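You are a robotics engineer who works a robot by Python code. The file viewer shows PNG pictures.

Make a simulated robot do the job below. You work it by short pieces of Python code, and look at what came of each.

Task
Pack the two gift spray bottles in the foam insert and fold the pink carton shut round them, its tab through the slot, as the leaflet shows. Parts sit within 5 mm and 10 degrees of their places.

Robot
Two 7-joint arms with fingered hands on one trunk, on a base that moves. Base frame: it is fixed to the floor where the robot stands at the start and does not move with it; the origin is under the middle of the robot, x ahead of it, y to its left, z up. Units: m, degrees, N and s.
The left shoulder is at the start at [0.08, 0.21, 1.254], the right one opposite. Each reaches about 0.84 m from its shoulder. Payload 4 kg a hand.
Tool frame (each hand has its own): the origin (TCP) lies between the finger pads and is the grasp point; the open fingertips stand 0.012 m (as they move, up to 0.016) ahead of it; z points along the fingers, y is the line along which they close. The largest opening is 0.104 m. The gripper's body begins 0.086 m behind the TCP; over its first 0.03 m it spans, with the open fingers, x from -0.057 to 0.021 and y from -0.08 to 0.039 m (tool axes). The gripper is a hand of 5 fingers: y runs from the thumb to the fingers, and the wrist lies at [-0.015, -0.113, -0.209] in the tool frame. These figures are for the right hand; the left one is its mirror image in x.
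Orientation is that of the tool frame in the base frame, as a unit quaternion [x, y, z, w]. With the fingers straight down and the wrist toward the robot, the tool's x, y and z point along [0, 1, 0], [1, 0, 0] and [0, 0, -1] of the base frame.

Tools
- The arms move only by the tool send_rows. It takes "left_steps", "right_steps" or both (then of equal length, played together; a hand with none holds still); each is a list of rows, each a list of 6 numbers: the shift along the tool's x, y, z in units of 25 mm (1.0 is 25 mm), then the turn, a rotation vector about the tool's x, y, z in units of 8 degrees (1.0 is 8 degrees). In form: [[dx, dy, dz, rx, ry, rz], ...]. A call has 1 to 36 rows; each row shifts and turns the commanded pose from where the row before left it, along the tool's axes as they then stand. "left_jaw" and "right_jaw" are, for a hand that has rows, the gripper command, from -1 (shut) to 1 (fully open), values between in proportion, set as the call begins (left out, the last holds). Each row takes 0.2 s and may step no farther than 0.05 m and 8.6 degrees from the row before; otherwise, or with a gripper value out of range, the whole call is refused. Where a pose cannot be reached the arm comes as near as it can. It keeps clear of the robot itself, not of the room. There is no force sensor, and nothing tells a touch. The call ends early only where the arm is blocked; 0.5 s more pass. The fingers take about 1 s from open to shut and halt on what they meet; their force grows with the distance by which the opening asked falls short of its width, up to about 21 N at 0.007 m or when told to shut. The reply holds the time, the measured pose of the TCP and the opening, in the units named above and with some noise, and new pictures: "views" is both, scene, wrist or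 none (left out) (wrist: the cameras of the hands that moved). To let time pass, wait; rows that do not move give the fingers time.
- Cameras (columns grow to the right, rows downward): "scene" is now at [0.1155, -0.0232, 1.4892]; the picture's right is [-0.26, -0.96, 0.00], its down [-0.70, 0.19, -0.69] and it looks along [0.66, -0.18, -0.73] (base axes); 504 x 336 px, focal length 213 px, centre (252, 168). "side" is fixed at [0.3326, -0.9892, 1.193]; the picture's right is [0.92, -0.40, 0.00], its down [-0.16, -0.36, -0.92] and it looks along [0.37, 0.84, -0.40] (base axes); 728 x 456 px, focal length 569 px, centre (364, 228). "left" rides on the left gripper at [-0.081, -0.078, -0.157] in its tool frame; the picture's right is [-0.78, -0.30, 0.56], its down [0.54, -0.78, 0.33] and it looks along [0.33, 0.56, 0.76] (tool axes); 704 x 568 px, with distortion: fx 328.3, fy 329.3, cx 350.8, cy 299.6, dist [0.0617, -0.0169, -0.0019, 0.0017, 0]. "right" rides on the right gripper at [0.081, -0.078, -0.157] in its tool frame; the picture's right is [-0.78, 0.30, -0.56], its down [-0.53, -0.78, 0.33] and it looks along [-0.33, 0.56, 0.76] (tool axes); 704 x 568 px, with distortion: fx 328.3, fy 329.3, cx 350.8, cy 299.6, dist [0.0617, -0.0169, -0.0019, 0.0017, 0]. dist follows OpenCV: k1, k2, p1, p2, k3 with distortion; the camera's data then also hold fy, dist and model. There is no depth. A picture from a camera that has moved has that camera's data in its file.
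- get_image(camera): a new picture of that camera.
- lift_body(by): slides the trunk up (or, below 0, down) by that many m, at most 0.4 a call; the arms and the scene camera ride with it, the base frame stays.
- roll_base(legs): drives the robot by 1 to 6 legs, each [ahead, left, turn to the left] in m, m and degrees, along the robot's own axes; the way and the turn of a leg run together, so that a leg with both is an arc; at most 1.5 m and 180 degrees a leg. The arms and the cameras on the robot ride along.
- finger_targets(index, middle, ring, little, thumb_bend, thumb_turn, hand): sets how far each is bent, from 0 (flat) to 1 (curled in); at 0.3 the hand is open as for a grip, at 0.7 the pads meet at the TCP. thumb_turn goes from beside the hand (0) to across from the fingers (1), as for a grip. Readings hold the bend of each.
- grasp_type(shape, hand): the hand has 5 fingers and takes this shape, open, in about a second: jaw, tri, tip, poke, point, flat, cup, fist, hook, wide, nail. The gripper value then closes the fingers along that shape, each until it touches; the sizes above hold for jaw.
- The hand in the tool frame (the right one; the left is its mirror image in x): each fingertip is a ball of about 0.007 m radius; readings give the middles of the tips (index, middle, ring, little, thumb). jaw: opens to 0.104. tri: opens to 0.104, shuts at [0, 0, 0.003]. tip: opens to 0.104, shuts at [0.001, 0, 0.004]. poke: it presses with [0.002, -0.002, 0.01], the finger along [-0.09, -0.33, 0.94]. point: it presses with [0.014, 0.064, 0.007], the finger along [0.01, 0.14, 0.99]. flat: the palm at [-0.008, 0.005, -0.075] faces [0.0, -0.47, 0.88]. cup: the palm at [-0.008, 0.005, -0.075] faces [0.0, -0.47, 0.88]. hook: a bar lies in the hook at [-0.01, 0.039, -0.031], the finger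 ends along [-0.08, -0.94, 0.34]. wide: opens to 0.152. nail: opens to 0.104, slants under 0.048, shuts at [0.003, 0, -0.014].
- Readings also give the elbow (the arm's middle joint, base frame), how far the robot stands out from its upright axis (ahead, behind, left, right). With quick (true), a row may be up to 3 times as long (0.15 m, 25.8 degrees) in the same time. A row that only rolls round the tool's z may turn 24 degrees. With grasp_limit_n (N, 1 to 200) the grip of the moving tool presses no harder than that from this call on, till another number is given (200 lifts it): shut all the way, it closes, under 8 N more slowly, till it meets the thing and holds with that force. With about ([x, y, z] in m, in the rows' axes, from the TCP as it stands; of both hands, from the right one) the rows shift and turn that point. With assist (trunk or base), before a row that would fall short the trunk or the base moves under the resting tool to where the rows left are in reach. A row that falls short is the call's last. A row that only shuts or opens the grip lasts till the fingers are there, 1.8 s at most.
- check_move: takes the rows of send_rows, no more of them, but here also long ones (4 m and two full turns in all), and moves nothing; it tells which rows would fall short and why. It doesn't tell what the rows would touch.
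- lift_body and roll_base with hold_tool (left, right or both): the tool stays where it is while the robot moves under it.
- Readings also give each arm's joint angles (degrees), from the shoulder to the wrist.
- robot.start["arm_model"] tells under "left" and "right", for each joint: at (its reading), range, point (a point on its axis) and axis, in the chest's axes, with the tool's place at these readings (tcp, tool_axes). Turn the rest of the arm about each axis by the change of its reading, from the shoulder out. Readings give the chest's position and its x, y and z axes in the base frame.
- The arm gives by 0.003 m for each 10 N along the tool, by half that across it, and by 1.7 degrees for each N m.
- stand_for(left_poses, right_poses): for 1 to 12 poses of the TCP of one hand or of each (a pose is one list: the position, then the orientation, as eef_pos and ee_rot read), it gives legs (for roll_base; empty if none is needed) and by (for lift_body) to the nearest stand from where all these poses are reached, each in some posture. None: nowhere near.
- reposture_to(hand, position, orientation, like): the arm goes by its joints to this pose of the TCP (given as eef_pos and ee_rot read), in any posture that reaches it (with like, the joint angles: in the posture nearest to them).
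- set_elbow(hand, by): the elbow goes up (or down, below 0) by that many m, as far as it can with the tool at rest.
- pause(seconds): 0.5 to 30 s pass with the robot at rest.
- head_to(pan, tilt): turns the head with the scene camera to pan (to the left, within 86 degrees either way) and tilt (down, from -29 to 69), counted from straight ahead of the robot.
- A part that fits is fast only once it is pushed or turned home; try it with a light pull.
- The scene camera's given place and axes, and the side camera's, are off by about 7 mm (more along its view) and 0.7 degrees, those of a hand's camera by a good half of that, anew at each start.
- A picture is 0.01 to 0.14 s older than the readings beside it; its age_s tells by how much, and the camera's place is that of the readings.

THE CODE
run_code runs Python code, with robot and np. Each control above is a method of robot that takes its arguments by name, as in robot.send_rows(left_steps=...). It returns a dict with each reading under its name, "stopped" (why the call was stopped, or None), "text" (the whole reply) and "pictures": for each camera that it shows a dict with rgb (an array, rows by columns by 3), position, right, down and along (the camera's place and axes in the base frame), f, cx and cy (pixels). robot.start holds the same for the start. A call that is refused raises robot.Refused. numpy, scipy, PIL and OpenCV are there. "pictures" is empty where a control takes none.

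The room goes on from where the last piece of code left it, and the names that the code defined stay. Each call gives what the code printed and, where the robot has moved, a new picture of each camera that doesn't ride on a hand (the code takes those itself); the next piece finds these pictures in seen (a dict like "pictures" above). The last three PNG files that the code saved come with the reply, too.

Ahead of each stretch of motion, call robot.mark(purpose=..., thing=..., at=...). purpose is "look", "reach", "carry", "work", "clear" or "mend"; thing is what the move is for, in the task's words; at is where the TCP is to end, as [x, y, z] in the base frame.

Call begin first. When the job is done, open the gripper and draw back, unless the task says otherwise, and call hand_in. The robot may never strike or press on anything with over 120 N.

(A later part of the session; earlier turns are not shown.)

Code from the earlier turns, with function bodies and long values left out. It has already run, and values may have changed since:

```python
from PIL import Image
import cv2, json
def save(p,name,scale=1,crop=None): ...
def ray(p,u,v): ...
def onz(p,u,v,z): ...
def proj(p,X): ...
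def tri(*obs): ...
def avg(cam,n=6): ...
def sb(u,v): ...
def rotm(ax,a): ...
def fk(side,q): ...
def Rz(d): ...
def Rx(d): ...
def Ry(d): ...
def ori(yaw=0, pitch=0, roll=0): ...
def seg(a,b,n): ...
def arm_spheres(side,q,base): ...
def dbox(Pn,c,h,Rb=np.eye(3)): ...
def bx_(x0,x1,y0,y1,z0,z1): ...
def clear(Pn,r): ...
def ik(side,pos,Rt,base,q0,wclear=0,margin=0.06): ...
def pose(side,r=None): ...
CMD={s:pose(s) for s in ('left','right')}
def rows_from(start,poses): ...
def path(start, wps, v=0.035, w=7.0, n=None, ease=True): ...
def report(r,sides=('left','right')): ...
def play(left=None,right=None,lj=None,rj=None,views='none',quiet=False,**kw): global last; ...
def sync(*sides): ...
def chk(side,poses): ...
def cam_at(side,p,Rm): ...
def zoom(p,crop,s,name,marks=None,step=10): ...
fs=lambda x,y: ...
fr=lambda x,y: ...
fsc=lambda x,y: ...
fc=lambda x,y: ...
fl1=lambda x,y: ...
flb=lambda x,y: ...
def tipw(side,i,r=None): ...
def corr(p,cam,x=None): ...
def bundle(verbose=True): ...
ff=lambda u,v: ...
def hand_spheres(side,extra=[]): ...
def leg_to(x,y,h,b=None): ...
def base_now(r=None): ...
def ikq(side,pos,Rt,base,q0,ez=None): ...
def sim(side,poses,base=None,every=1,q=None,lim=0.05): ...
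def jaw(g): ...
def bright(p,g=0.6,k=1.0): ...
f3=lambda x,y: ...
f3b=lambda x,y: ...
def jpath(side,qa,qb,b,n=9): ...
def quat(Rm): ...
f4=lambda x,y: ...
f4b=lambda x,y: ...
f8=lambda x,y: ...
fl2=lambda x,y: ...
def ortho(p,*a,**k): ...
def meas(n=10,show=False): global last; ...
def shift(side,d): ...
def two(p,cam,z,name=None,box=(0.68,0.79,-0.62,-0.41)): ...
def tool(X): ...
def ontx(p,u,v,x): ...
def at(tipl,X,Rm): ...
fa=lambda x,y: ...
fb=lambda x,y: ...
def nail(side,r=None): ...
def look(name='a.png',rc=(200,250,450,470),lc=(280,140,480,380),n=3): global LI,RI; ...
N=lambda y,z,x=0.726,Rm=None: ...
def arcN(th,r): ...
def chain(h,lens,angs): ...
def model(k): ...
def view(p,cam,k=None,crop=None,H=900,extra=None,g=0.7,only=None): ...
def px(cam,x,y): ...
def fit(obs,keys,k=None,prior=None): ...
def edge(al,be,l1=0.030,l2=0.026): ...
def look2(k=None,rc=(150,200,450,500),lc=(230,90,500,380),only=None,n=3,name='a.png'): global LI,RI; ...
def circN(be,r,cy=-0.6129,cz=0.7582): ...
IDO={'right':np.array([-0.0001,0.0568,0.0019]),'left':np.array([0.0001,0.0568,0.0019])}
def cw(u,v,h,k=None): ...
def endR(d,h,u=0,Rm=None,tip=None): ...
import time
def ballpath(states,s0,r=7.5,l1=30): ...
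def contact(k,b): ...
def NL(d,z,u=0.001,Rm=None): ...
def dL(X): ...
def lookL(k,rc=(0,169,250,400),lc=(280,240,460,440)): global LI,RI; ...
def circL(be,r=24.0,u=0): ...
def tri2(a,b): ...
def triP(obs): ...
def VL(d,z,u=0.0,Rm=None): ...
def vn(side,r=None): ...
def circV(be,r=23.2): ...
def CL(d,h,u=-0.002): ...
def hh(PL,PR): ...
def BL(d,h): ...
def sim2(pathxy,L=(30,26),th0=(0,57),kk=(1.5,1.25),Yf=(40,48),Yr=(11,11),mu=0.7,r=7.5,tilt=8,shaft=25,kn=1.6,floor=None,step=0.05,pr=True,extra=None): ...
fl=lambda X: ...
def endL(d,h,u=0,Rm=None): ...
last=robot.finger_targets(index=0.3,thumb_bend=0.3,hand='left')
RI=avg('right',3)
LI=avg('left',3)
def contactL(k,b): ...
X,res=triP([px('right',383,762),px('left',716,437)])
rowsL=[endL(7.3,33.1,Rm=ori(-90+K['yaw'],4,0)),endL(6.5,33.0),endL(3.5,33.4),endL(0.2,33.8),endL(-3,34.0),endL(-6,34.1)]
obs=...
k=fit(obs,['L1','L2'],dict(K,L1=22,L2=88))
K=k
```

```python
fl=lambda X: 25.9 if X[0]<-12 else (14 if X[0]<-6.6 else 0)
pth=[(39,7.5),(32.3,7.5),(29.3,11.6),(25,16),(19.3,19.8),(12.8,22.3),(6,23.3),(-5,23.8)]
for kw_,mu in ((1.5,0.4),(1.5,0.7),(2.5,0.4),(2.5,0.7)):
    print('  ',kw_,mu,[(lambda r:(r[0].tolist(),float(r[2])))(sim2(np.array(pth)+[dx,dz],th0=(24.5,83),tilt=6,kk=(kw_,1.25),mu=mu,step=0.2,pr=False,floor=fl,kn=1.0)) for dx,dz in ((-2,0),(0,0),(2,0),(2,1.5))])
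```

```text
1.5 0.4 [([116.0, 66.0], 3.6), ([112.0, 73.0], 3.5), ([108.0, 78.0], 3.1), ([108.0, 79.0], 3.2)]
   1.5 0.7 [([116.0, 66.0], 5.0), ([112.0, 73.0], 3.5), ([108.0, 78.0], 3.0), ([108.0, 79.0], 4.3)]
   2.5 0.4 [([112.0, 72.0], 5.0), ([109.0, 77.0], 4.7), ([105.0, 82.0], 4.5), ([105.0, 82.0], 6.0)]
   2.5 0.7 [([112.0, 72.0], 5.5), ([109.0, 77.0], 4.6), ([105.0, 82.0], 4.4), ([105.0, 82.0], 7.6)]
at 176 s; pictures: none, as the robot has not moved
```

```python
IDO['left']=np.array([-0.007,0.058,0.0022])
R5=ori(-90+K['yaw'],-1.5,0)
cur=dL(CMD['left'][0]+CMD['left'][1]@IDO['left']);print(cur)
wp0=[endL(-3,48,Rm=ori(-90+K['yaw'],7,0)),endL(22,50,Rm=ori(-90+K['yaw'],2,0)),endL(38,38),endL(41,16),endL(39,8)]
r0=path(CMD['left'],wp0,v=0.016)
r1=[endL(*p) for p in [(35,7.6),(32,7.6),(29,11.6),(24.7,16),(19,19.8),(12.5,22.3),(5.7,23.3),(-1,23.8),(-6,23.8)]]
print(len(r0))
robot.mark(purpose='mend',thing='pink carton: left end wall',at=list(map(float,r0[-1][0])))
play(left=r0)
print(last['left_fingertips'][0],last['left_bend'],dL(tipw('left',0)))
b=dL(tipw('left',0))
assert abs(b[1]-8)<2.5 and abs(b[0]-39)<4
robot.mark(purpose='work',thing='pink carton: left end wall',at=list(map(float,r1[-1][0])))
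play(left=r1)
print(last['left_fingertips'][0],last['left_bend'],dL(tipw('left',0)))
time.sleep(0.3)
k=dict(K,L1=115,L2=68)
lookL(k,rc=(0,100,280,360),lc=(230,170,430,370))
```

```text
(-7.0, 35.6)
8
t 177.8 stopped None
left [ 0.7392 -0.3442  0.7716] err [ 0.1  0.7 -0.7] [-0.1 -0.2 -0. ] gap 0.1015 q [-8.5, 41.2, -11.1, 46.4, 42.4, -80.1, -81.5]
[-0.0057, 0.0571, 0.003] [0.31, 0.93, 0.95, 0.96, 0.3, 0.97] (40.6, 6.6)
t 180.0 stopped None
left [ 0.7384 -0.3889  0.7889] err [0.7 1.  0.8] [-0.2 -0.3 -0. ] gap 0.0963 q [-13.6, 43.6, -11.6, 45.9, 42.3, -78.5, -76.1]
[-0.0063, 0.0521, 0.0041] [0.35, 0.93, 0.95, 0.96, 0.3, 0.97] (1.0, 23.0)
right crop (0, 100, 280, 360) scale 3.462
left starts at 969
left crop (230, 170, 430, 370) scale 4.5
at 180 s; pictures: scene, side, a.png
```

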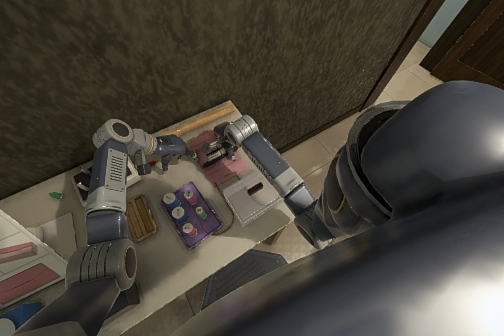

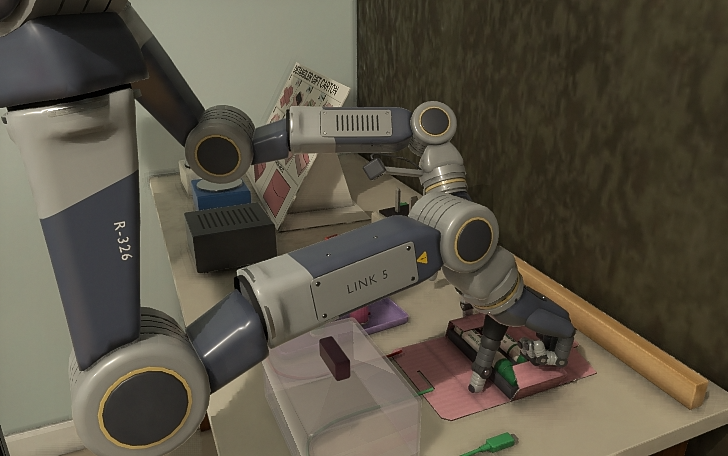

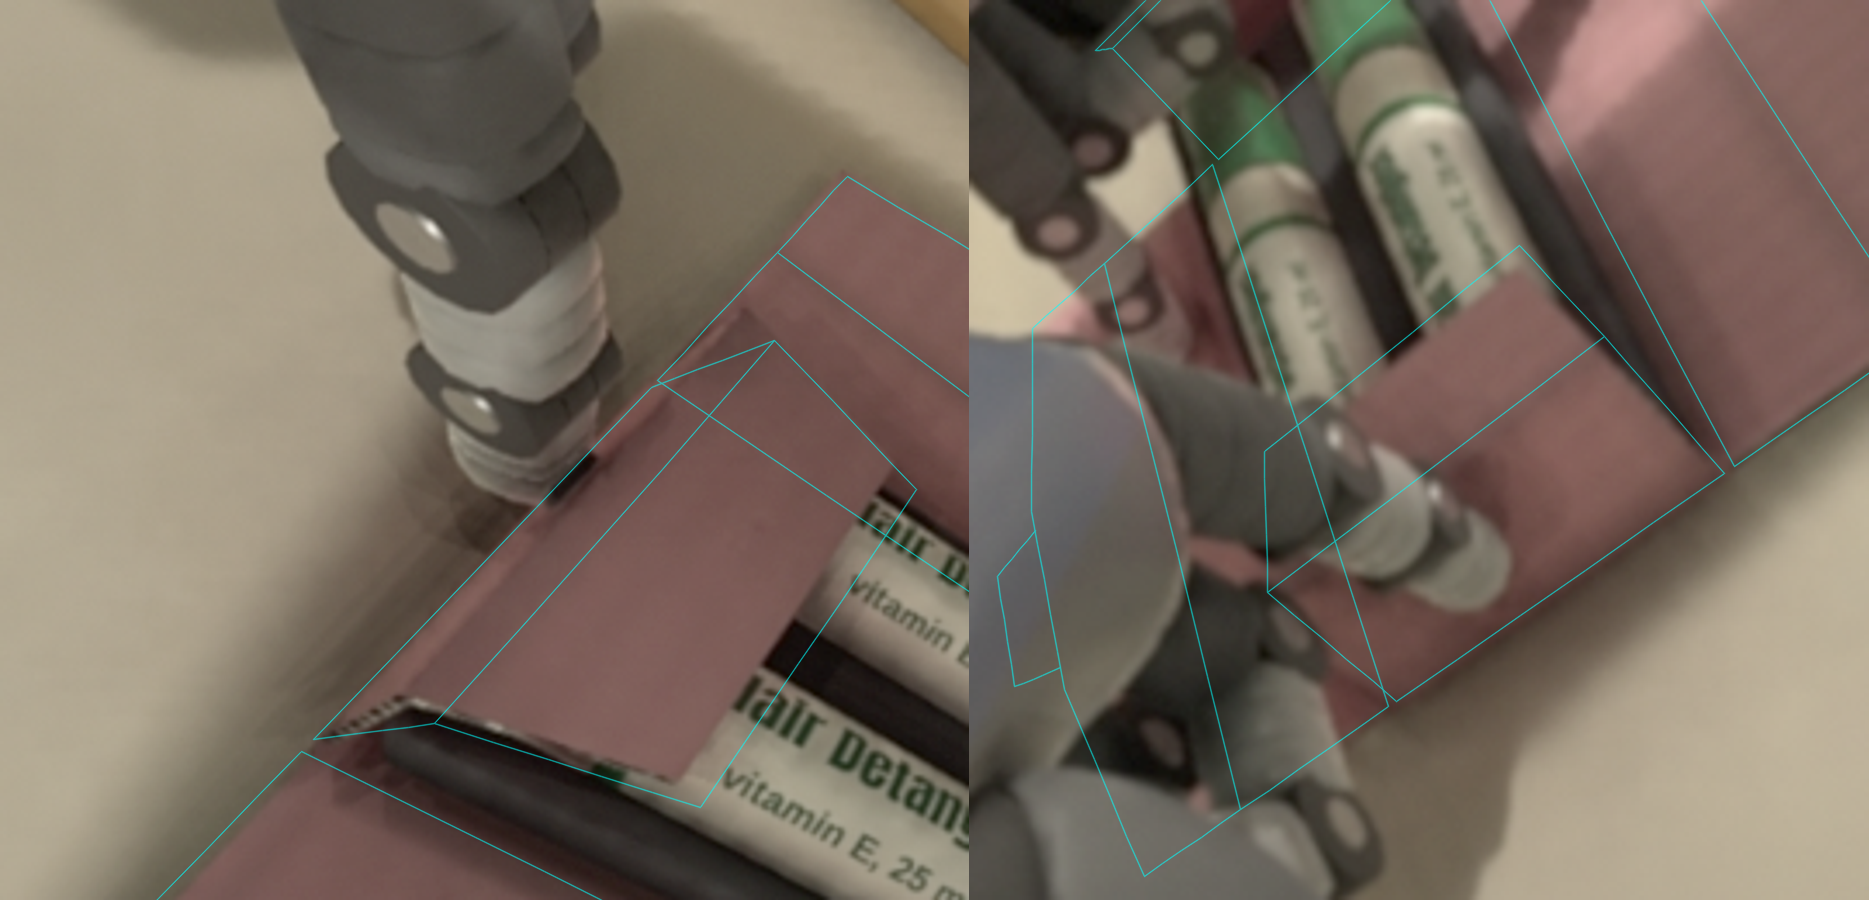

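```python
r1=[endL(-8.5,23.8),endL(-11.5,23.8)]
robot.mark(purpose='work',thing='pink carton: left end wall',at=list(map(float,r1[-1][0])))
play(left=r1)
print(last['left_fingertips'][0],last['left_bend'],dL(tipw('left',0)))
time.sleep(0.3)
k=dict(K,L1=118,L2=64)
lookL(k,rc=(0,100,280,360),lc=(230,170,430,370))
Image.fromarray(view(avg('side',3),'side',k,(400,270,620,440),H=800)).save('b.png')
```

```text
t 180.9 stopped None
left [ 0.7371 -0.3934  0.7883] err [-0.4  2.   0.2] [-0.1 -0.2 -0. ] gap 0.0987 q [-14.2, 43.9, -11.7, 45.4, 42.3, -78.1, -75.7]
[-0.0059, 0.0538, 0.0031] [0.33, 0.93, 0.95, 0.96, 0.33, 0.97] (-5.3, 23.3)
right crop (0, 100, 280, 360) scale 3.462
left starts at 969
left crop (230, 170, 430, 370) scale 4.5
side crop (400, 270, 620, 440) scale 4.706
at 181 s; pictures: scene, side, a.png, b.png
```

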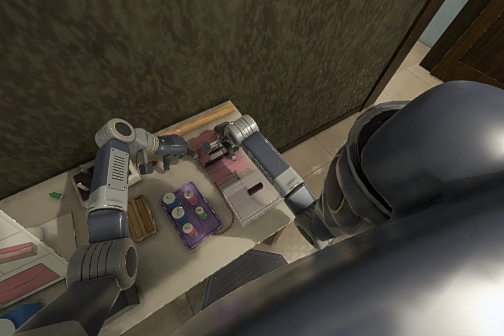

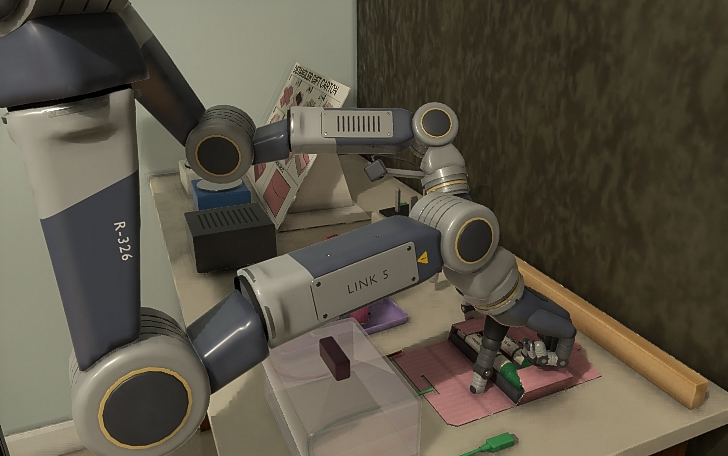

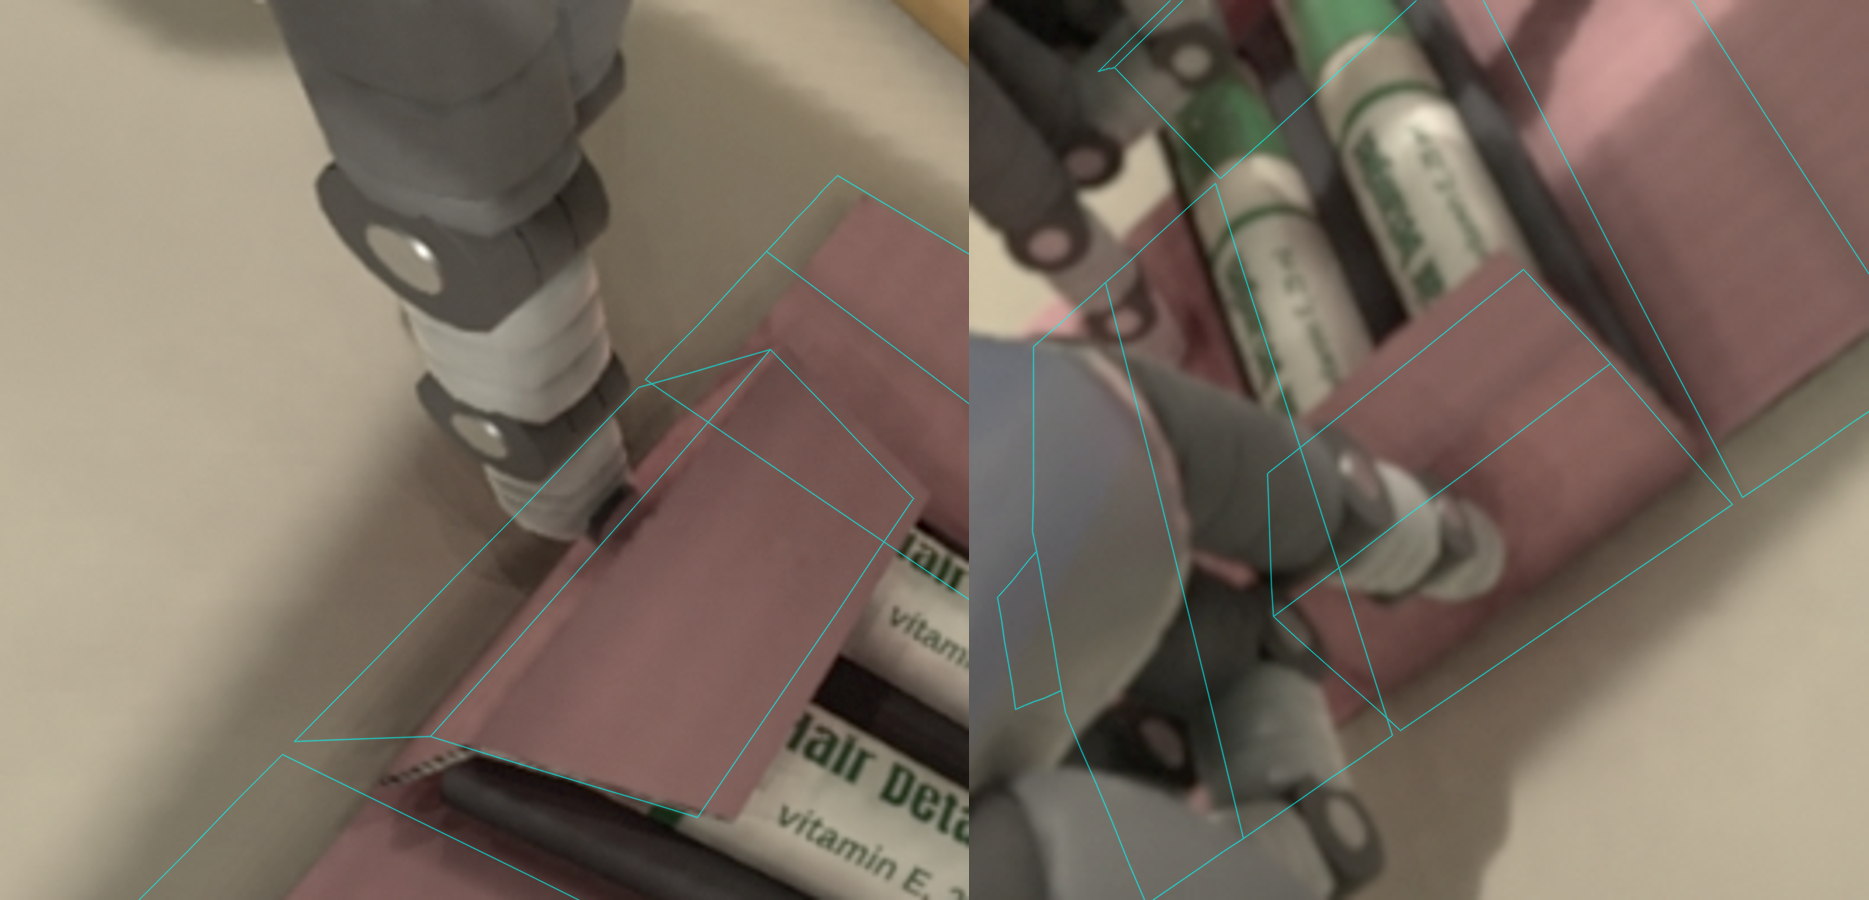

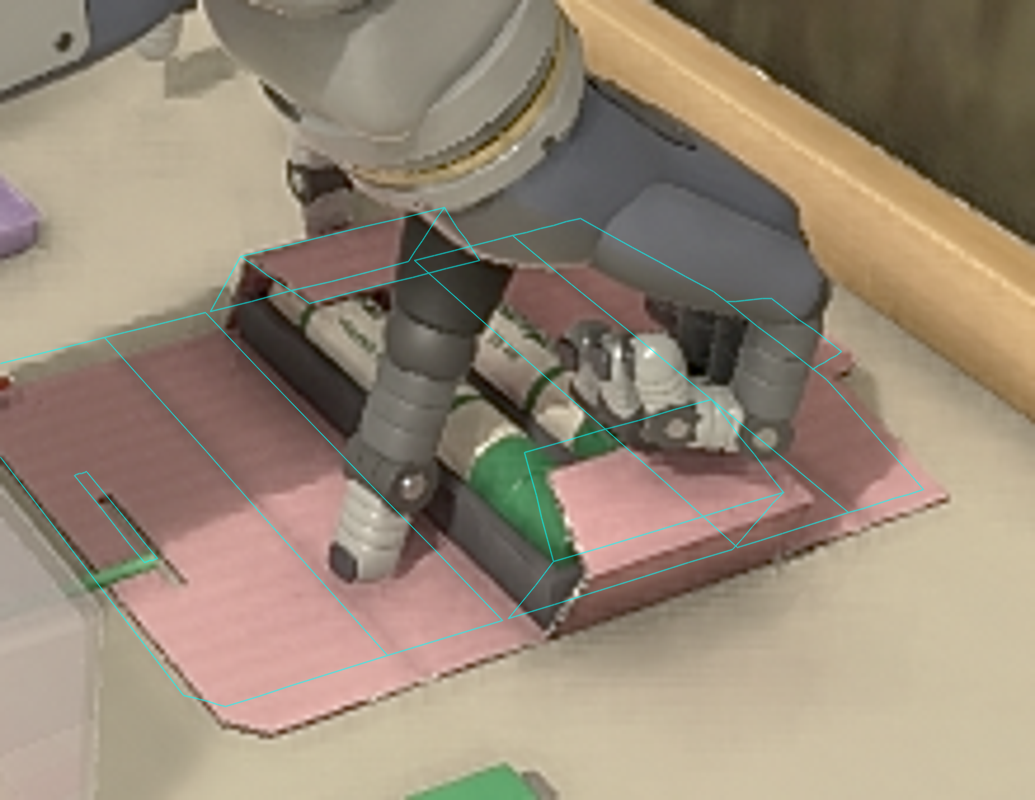

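```python
obs=[('L0n',px('right',381,780)),('L1n',px('right',475,748)),('L2n',px('right',735,820)),('L2f',px('right',930,495)),('F2l',px('right',866,198)),('L0n',px('left',735,458)),('L2n',px('left',537,250)),
('N2r',px('side',272,737)),('F2r',px('side',947,497)),('R0n',px('side',552,637)),('R1n',px('side',586,579)),('R2n',px('side',551,472)),('R1f',px('side',812,505)),('T1r',px('side',853,370))]
k=fit(obs,['x','y','yaw','L1','L2','R1','R2'],dict(K,L1=110,L2=72,y=K['y']-0.008));K=k
print(report(last),dL(tipw('left',0)),tipw('right',0),tipw('right',4))
Image.fromarray(np.hstack([view(RI,'right',k,(60,150,460,480),H=800),view(LI,'left',k,(200,60,480,370),H=800)])).save('a.png')
```

```text
{'x': 0.7286, 'y': -0.5215, 'yaw': -0.2155, 'L1': 106.5473, 'L2': 77.0883, 'R1': 65.8694, 'R2': 89.6458} res px [-0.1  0.8 -0.6 -0.4 -0.   0.6  0.9  0.4 -0.1 -0.2  0.6  0.  -0.4  0.5 -1.  -0.7  1.1  0.3 -1.3  0.2  1.2 -0.7  0.3  0.2  0.9 -1.   1.8 -2.4]
t 180.9 stopped None
left [ 0.7371 -0.3934  0.7883] err [-0.4  2.   0.2] [-0.1 -0.2 -0. ] gap 0.0987 q [-14.2, 43.9, -11.7, 45.4, 42.3, -78.1, -75.7]
right [ 0.728  -0.5556  0.7703] err [ 0.5 -2.6  3.5] [-0.1 -0.4 -0.1] gap 0.0988 q [41.7, 9.9, -44.5, 90.4, 2.0, -60.2, 8.0]
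None (3.2, 23.3) [ 0.7826 -0.5523  0.7666] [ 0.669  -0.5552  0.7675]
right crop (60, 150, 460, 480) scale 2.424
left crop (200, 60, 480, 370) scale 2.581
at 181 s; pictures: a.png
```

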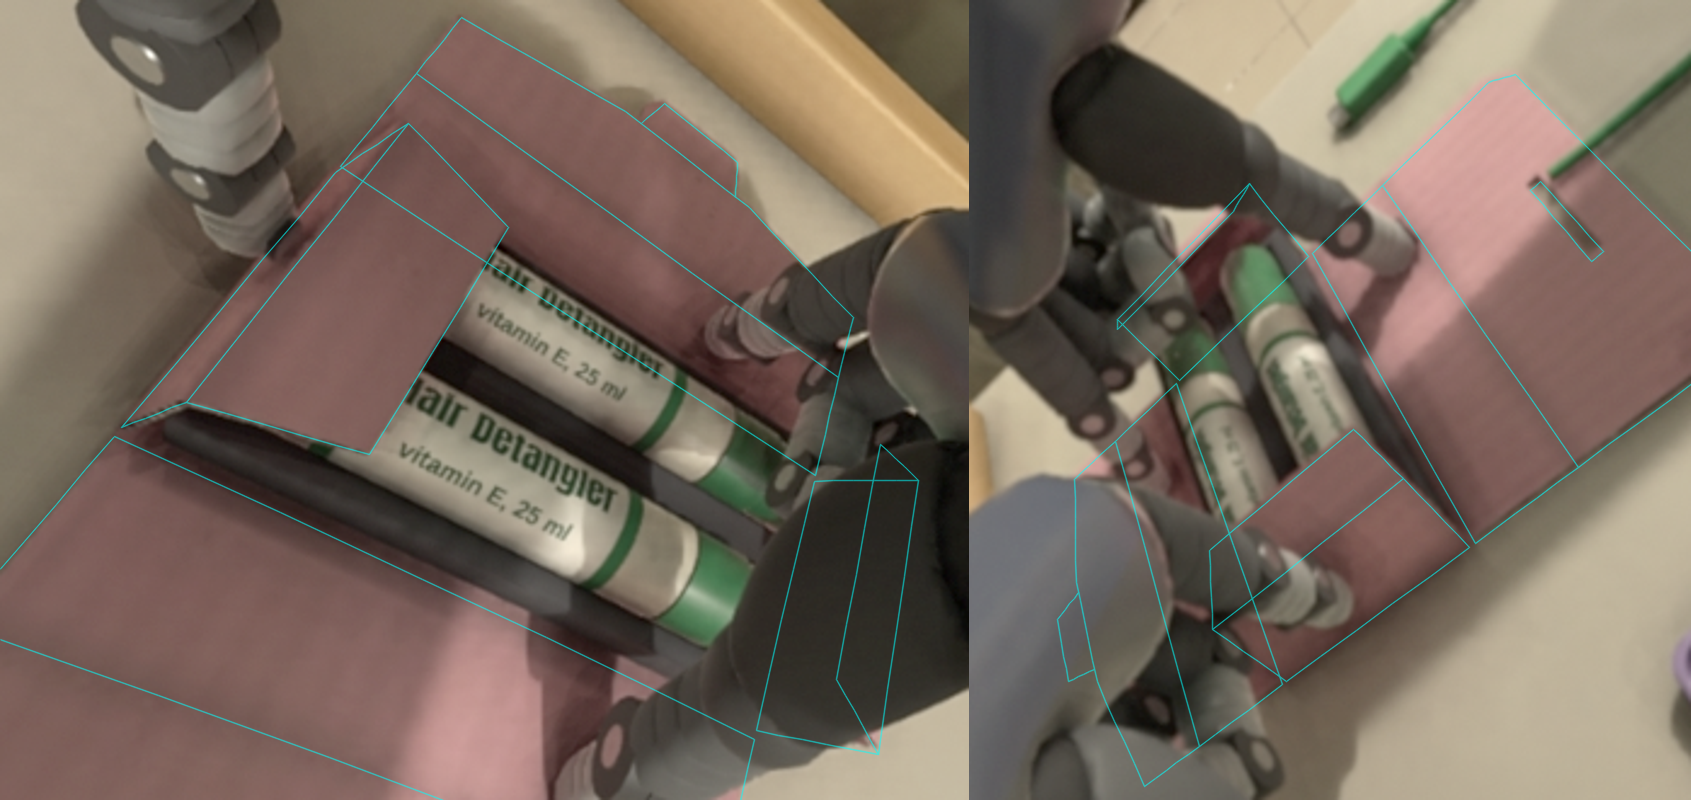

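```python
robot.mark(purpose='work',thing='pink carton: left end wall',at=list(map(float,CMD['left'][0]+[0,-0.006,0])))
PRh=(CMD['right'][0]+[0,-0.0005,-0.004],CMD['right'][1]);pl=CMD['left']
play(right=path(CMD['right'],[PRh],n=2),left=[pl,pl,pl]+path(pl,[(pl[0]+[0,-0.006,0],pl[1])],n=3,ease=False))
print(last['left_fingertips'][0],last['left_bend'],dL(tipw('left',0)),last['right_fingertips'][0],last['right_fingertips'][4])
time.sleep(0.3)
k=dict(K,L1=118,L2=64)
lookL(k,rc=(60,150,340,410),lc=(230,170,430,370))
Image.fromarray(view(avg('side',3),'side',k,(400,270,620,440),H=800)).save('b.png')
```

```text
t 182.6 stopped None
left [ 0.7366 -0.3983  0.7903] err [-0.9  3.1  2.2] [-0.2 -0.2 -0.1] gap 0.0949 q [-14.8, 44.3, -11.6, 44.7, 42.5, -77.7, -75.5]
right [ 0.729  -0.5548  0.7683] err [ 1.5 -1.3  5.5] [-0.1 -0.6 -0.1] gap 0.0998 q [41.6, 10.0, -44.4, 90.0, 2.1, -59.9, 8.0]
[-0.005, 0.0499, 0.0046] [0.36, 0.93, 0.95, 0.96, 0.33, 0.97] (2.2, 24.0) [0.006, 0.0551, 0.0033] [-0.0011, -0.059, 0.0024]
right crop (60, 150, 340, 410) scale 3.462
left starts at 969
left crop (230, 170, 430, 370) scale 4.5
side crop (400, 270, 620, 440) scale 4.706
at 183 s; pictures: scene, side, a.png, b.png
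```

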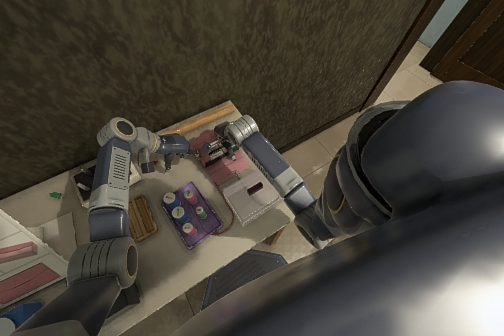

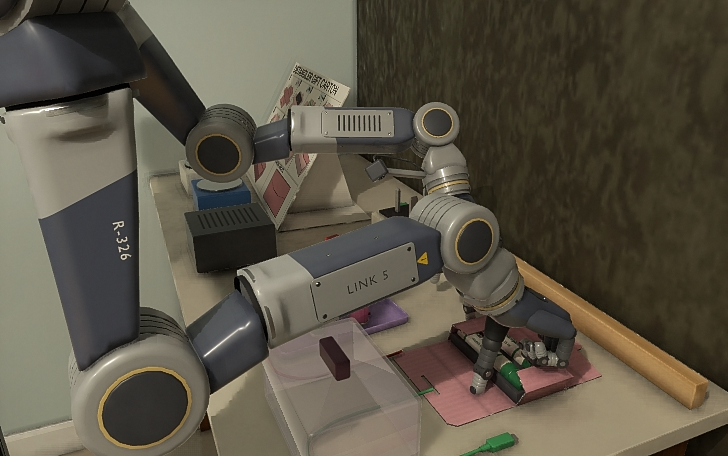

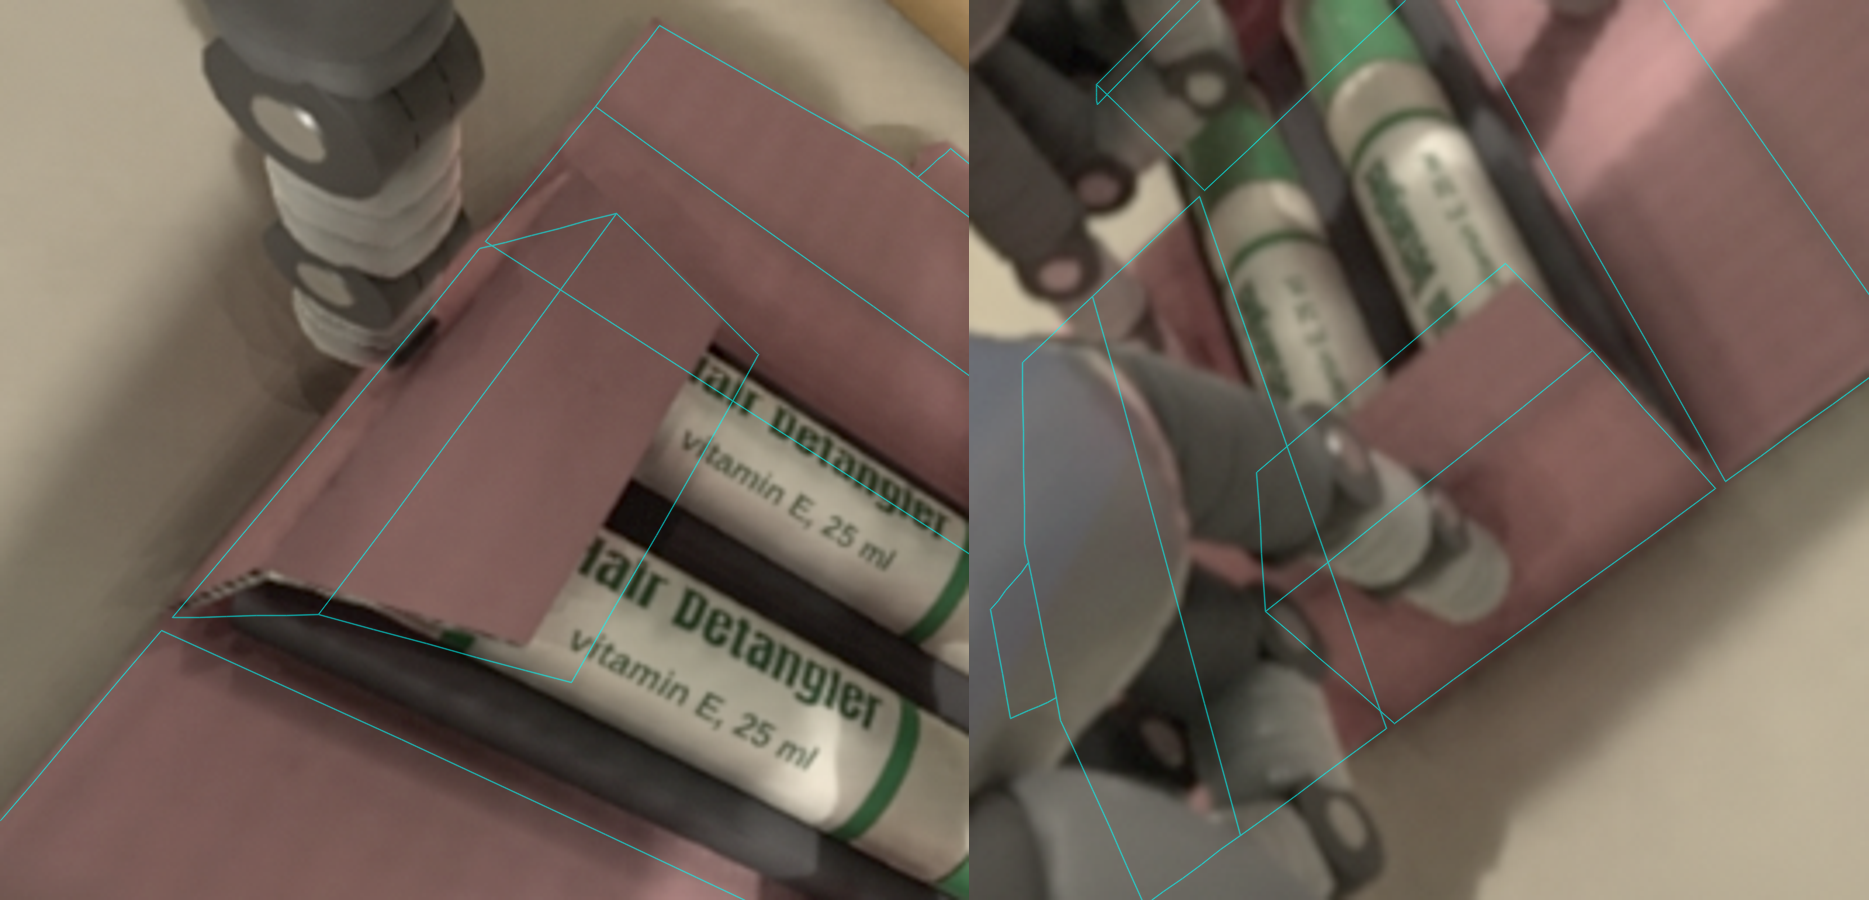

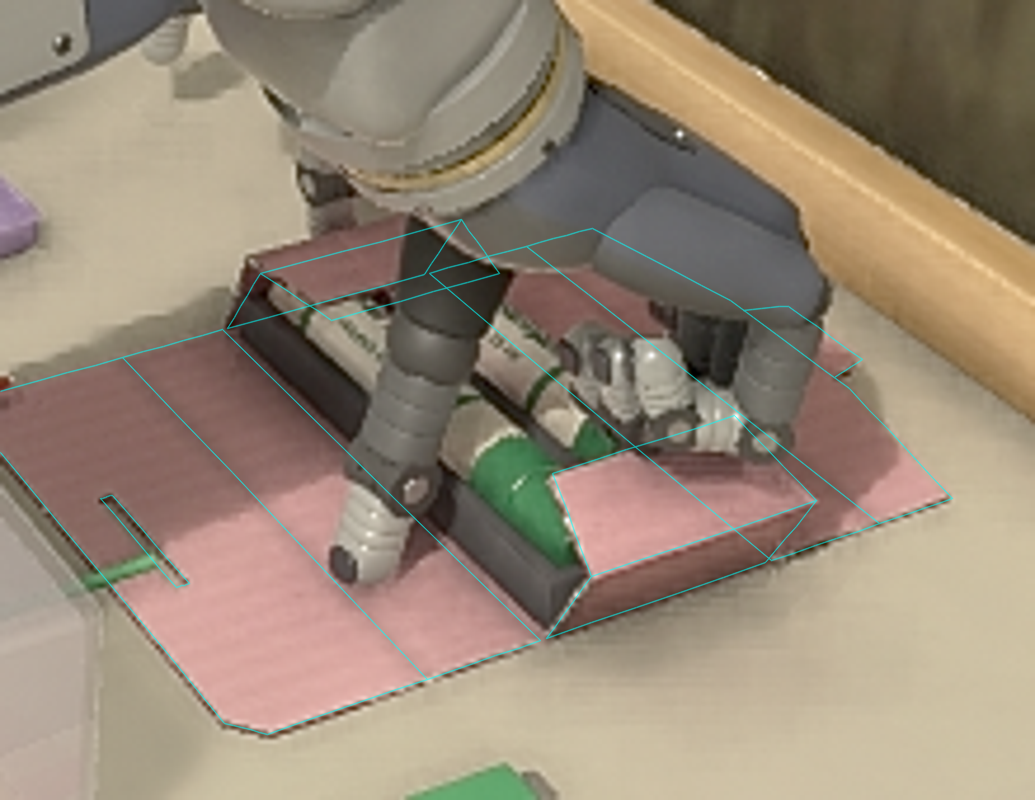

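```python
pl=CMD['left'];P=endL(26,30)
robot.mark(purpose='clear',thing='pink carton: left end wall',at=list(map(float,P[0])))
pr_=CMD['right']
play(left=path(pl,[endL(10,24.5),P],v=0.01),right=[pr_]*3+path(pr_,[(pr_[0]+[0,0,0.005],pr_[1])],n=2))
k=dict(K,L1=68,L2=78)
lookL(k,rc=(40,130,320,390),lc=(230,150,430,350))
Image.fromarray(view(avg('side',3),'side',k,(400,270,620,440),H=800)).save('b.png')
RI0=RI
```

```text
t 184.3 stopped None
left [ 0.7383 -0.3676  0.7956] err [ 0.5 -1.2  1.3] [-0.1 -0.2  0.1] gap 0.1027 q [-10.8, 42.2, -11.4, 49.3, 42.1, -81.6, -77.0]
right [ 0.7284 -0.5546  0.7701] err [ 0.9 -1.1  2.3] [-0.  -0.3  0. ] gap 0.1033 q [41.6, 9.7, -44.4, 90.6, 2.1, -60.4, 7.8]
right crop (40, 130, 320, 390) scale 3.462
left starts at 969
left crop (230, 150, 430, 350) scale 4.5
side crop (400, 270, 620, 440) scale 4.706
at 184 s; pictures: scene, side, a.png, b.png
```

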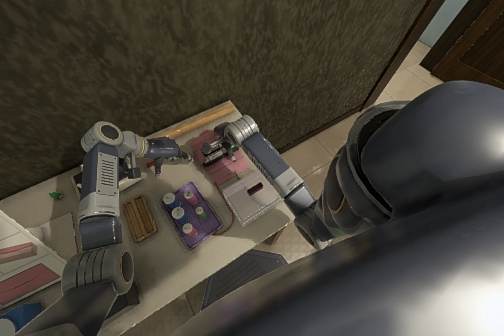

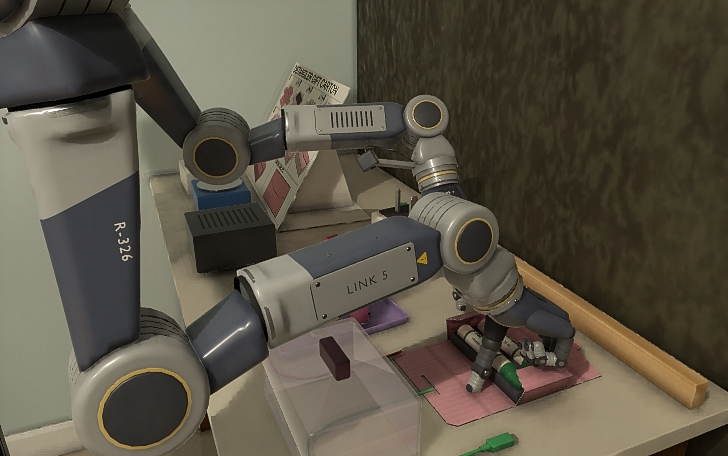

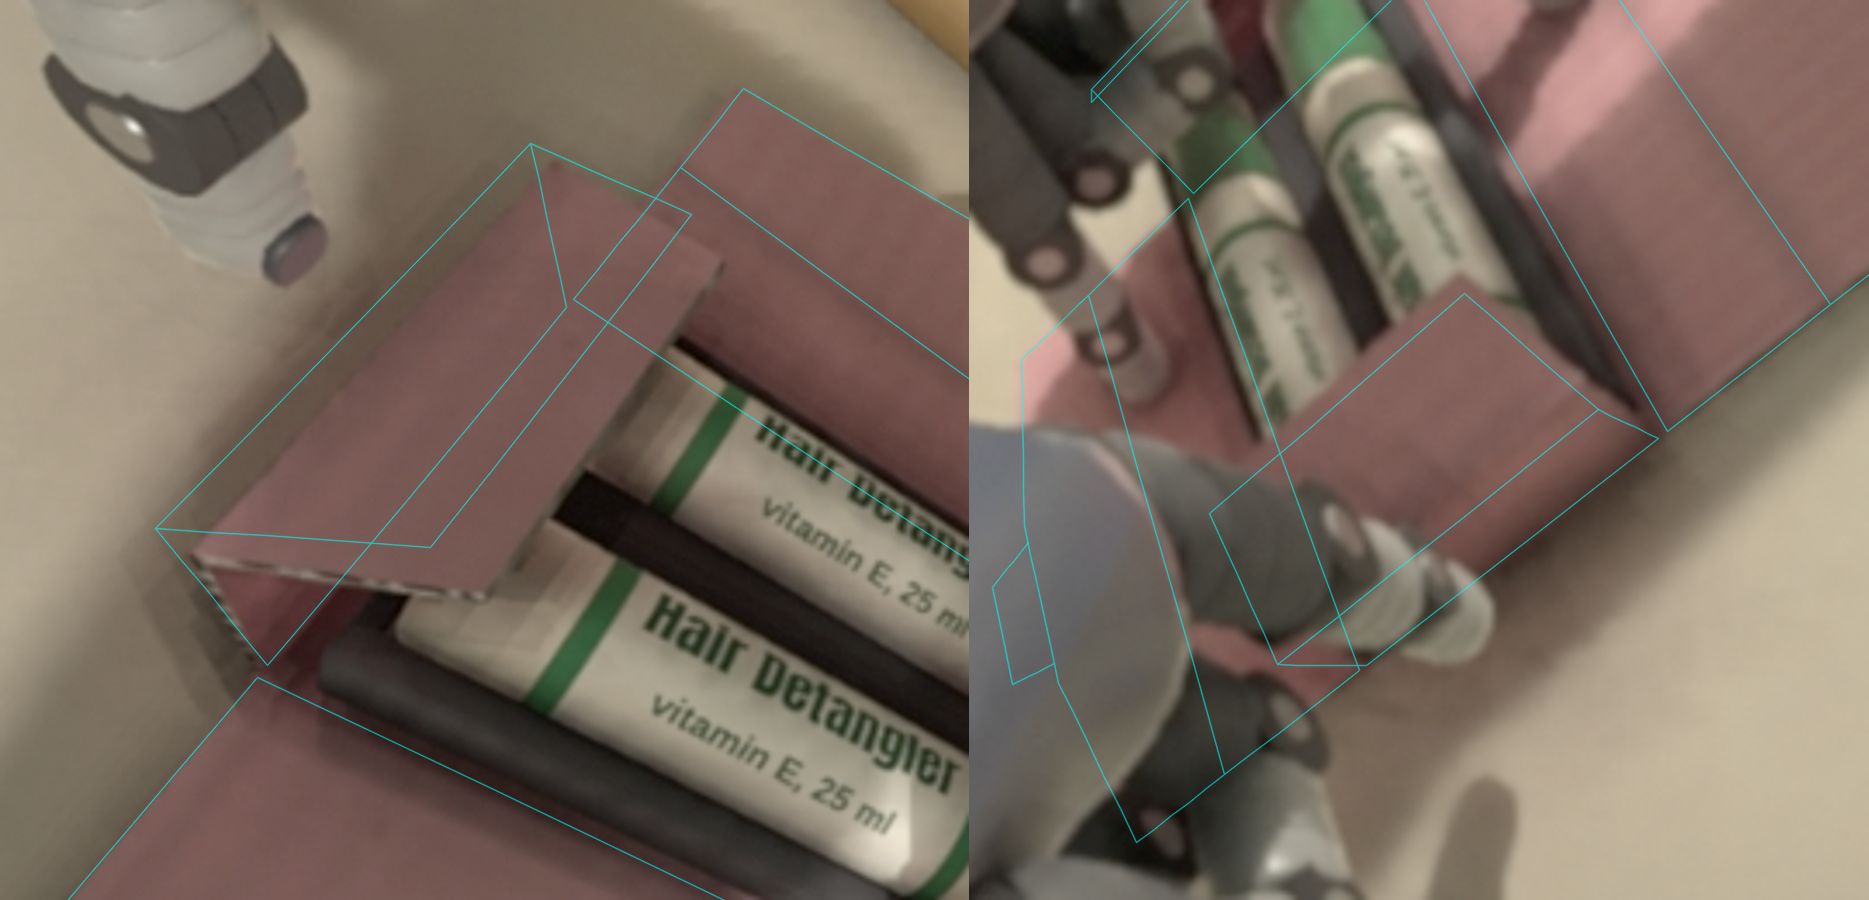

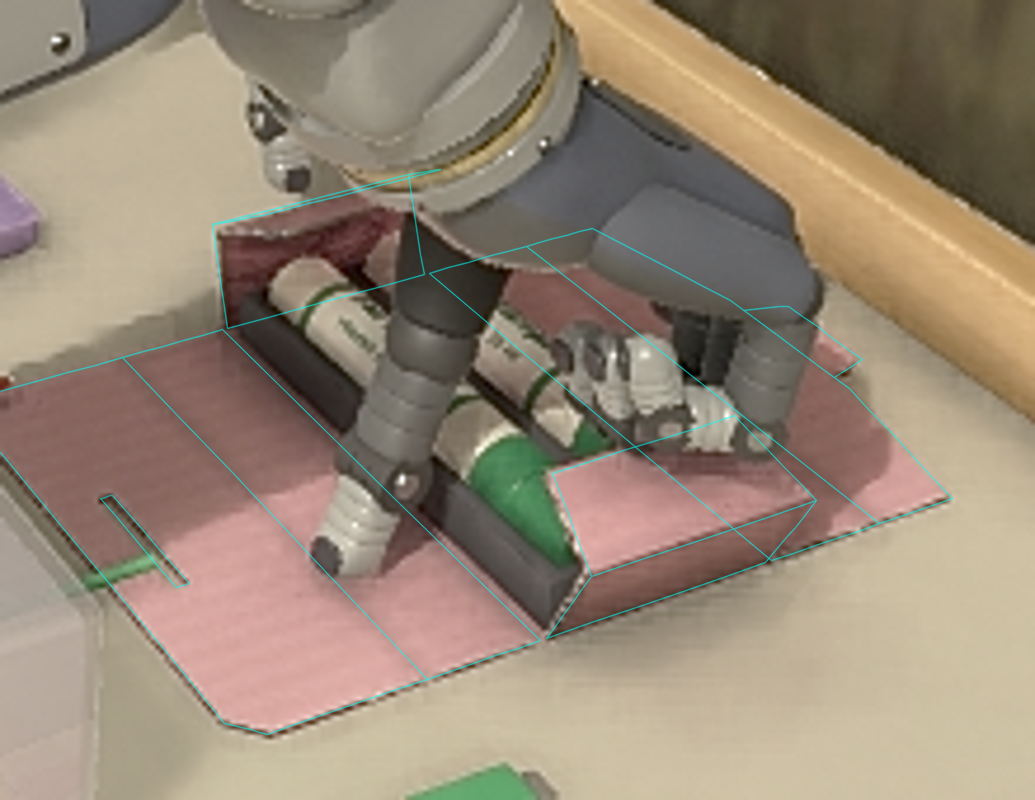

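```python
obs=[('L1n',px('right',194,552)),('L2n',px('right',486,594)),('L1f',px('right',550,163)),('L2f',px('right',722,262)),('L2n',px('left',491,272))]
k=fit(obs,['L1','L2'],dict(K,L1=75,L2=80));K=k
last=robot.pause(seconds=6)
print(last['right_fingertips'][0],last['right_fingertips'][4],last['right_bend'])
lookL(k,rc=(40,130,320,390),lc=(230,150,430,350))
Image.fromarray(view(avg('side',3),'side',k,(400,270,620,440),H=800)).save('b.png')
```

```text
{'L1': 75.4134, 'L2': 82.6992} res px [ 0.3 -2.4 -0.2 -0.6  2.6 -2.   1.3 -0.2  1.1  1.6]
[0.006, 0.0603, 0.0024] [0.0011, -0.0614, 0.0009] [0.29, 0.93, 0.95, 0.96, 0.24, 0.98]
right crop (40, 130, 320, 390) scale 3.462
left starts at 969
left crop (230, 150, 430, 350) scale 4.5
side crop (400, 270, 620, 440) scale 4.706
at 190 s; pictures: scene, side, a.png, b.png
```

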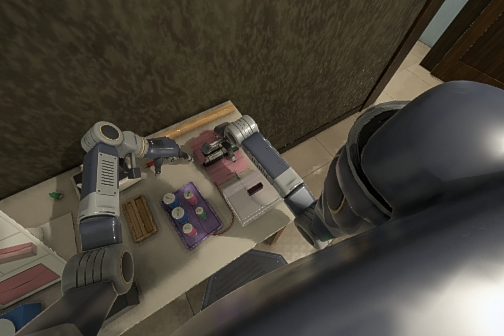

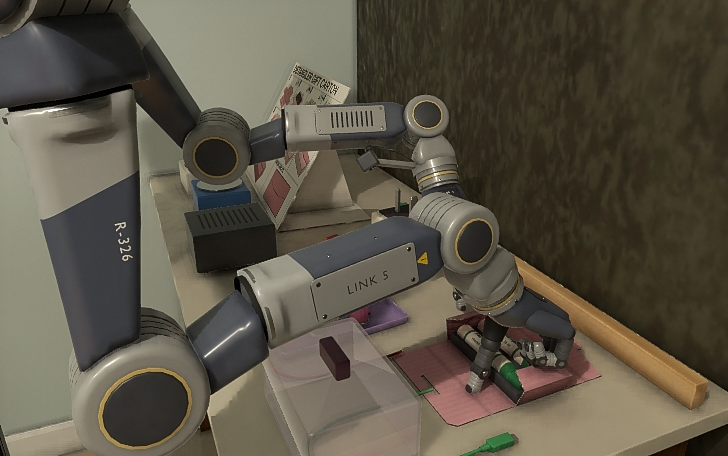

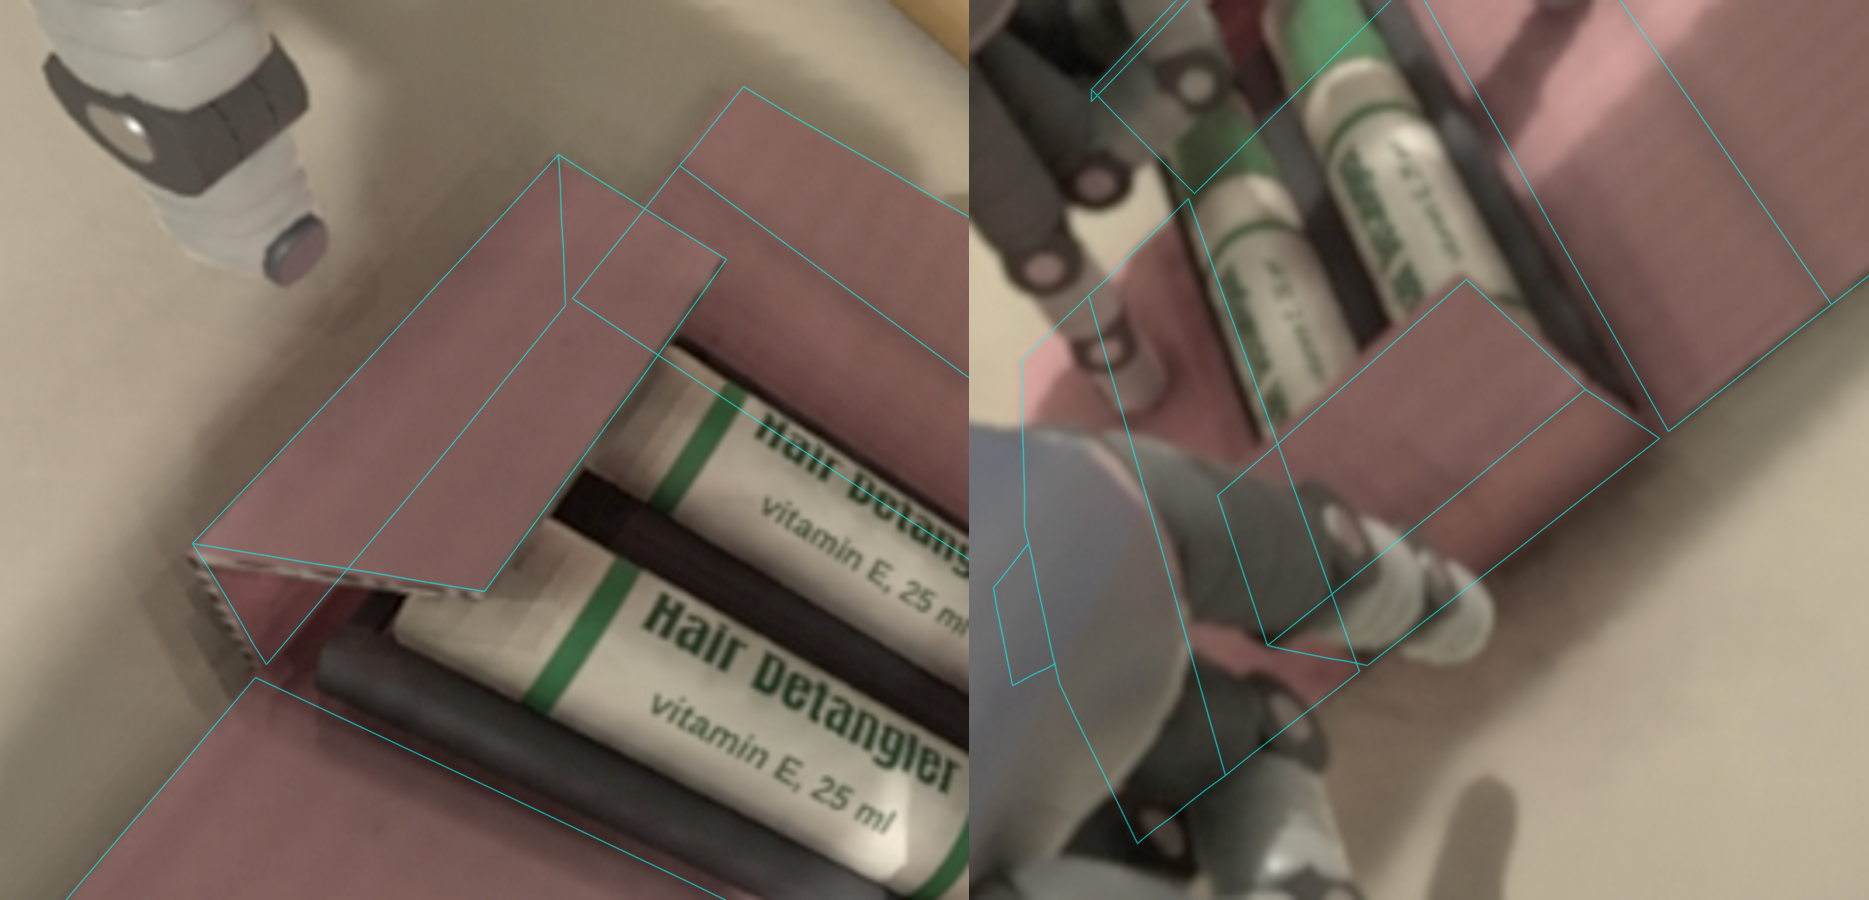

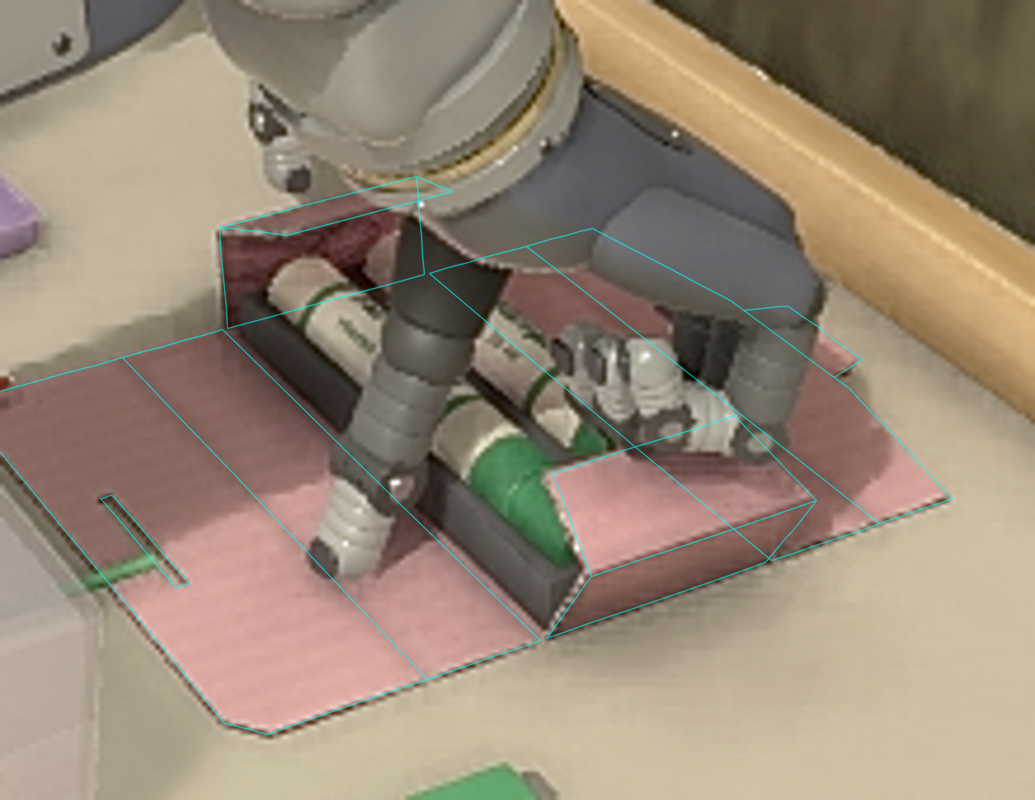

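```python
SD=avg('side',4);SC=avg('scene',4)
Image.fromarray(np.hstack([bright(RI,0.7,1.2)['rgb'],bright(LI,0.7,1.2)['rgb']])).save('a.png')
def top(p,cam,z=0.762,x0=0.52,x1=0.92,y0=-0.68,y1=-0.38,s=2500):
    c=corr(p,cam);xs=x1-np.arange(int((x1-x0)*s))/s;ys=y1-np.arange(int((y1-y0)*s))/s
    G=np.stack(np.meshgrid(xs,ys,indexing='ij'),-1);Pw=np.c_[G.reshape(-1,2),np.full(G.shape[0]*G.shape[1],z)]
    uv=proj(c,Pw).reshape(G.shape[0],G.shape[1],2).astype(np.float32)
    a=cv2.remap(bright(p,0.7,1.2)['rgb'],uv[...,0],uv[...,1],cv2.INTER_CUBIC)
    for x in np.arange(np.ceil(x0*50)/50,x1,0.02):
        r=int((x1-x)*s);cv2.line(a,(0,r),(a.shape[1],r),(0,255,255),1) if round(x*100)%10==0 else cv2.line(a,(0,r),(15,r),(0,255,255),1);cv2.putText(a,f'{x:.2f}',(18,r+4),0,0.4,(255,255,0),1)
    for y in np.arange(np.ceil(y0*50)/50,y1,0.02):
        q=int((y1-y)*s);cv2.line(a,(q,0),(q,a.shape[0]),(0,255,255),1) if round(y*100)%10==0 else cv2.line(a,(q,0),(q,15),(0,255,255),1);cv2.putText(a,f'{-y:.2f}'[1:],(q-12,28),0,0.4,(255,255,0),1)
    return a
Image.fromarray(np.hstack([top(LI,'left'),top(SD,'side')])).save('b.png')
```

```text
at 190 s; pictures: a.png, b.png
```

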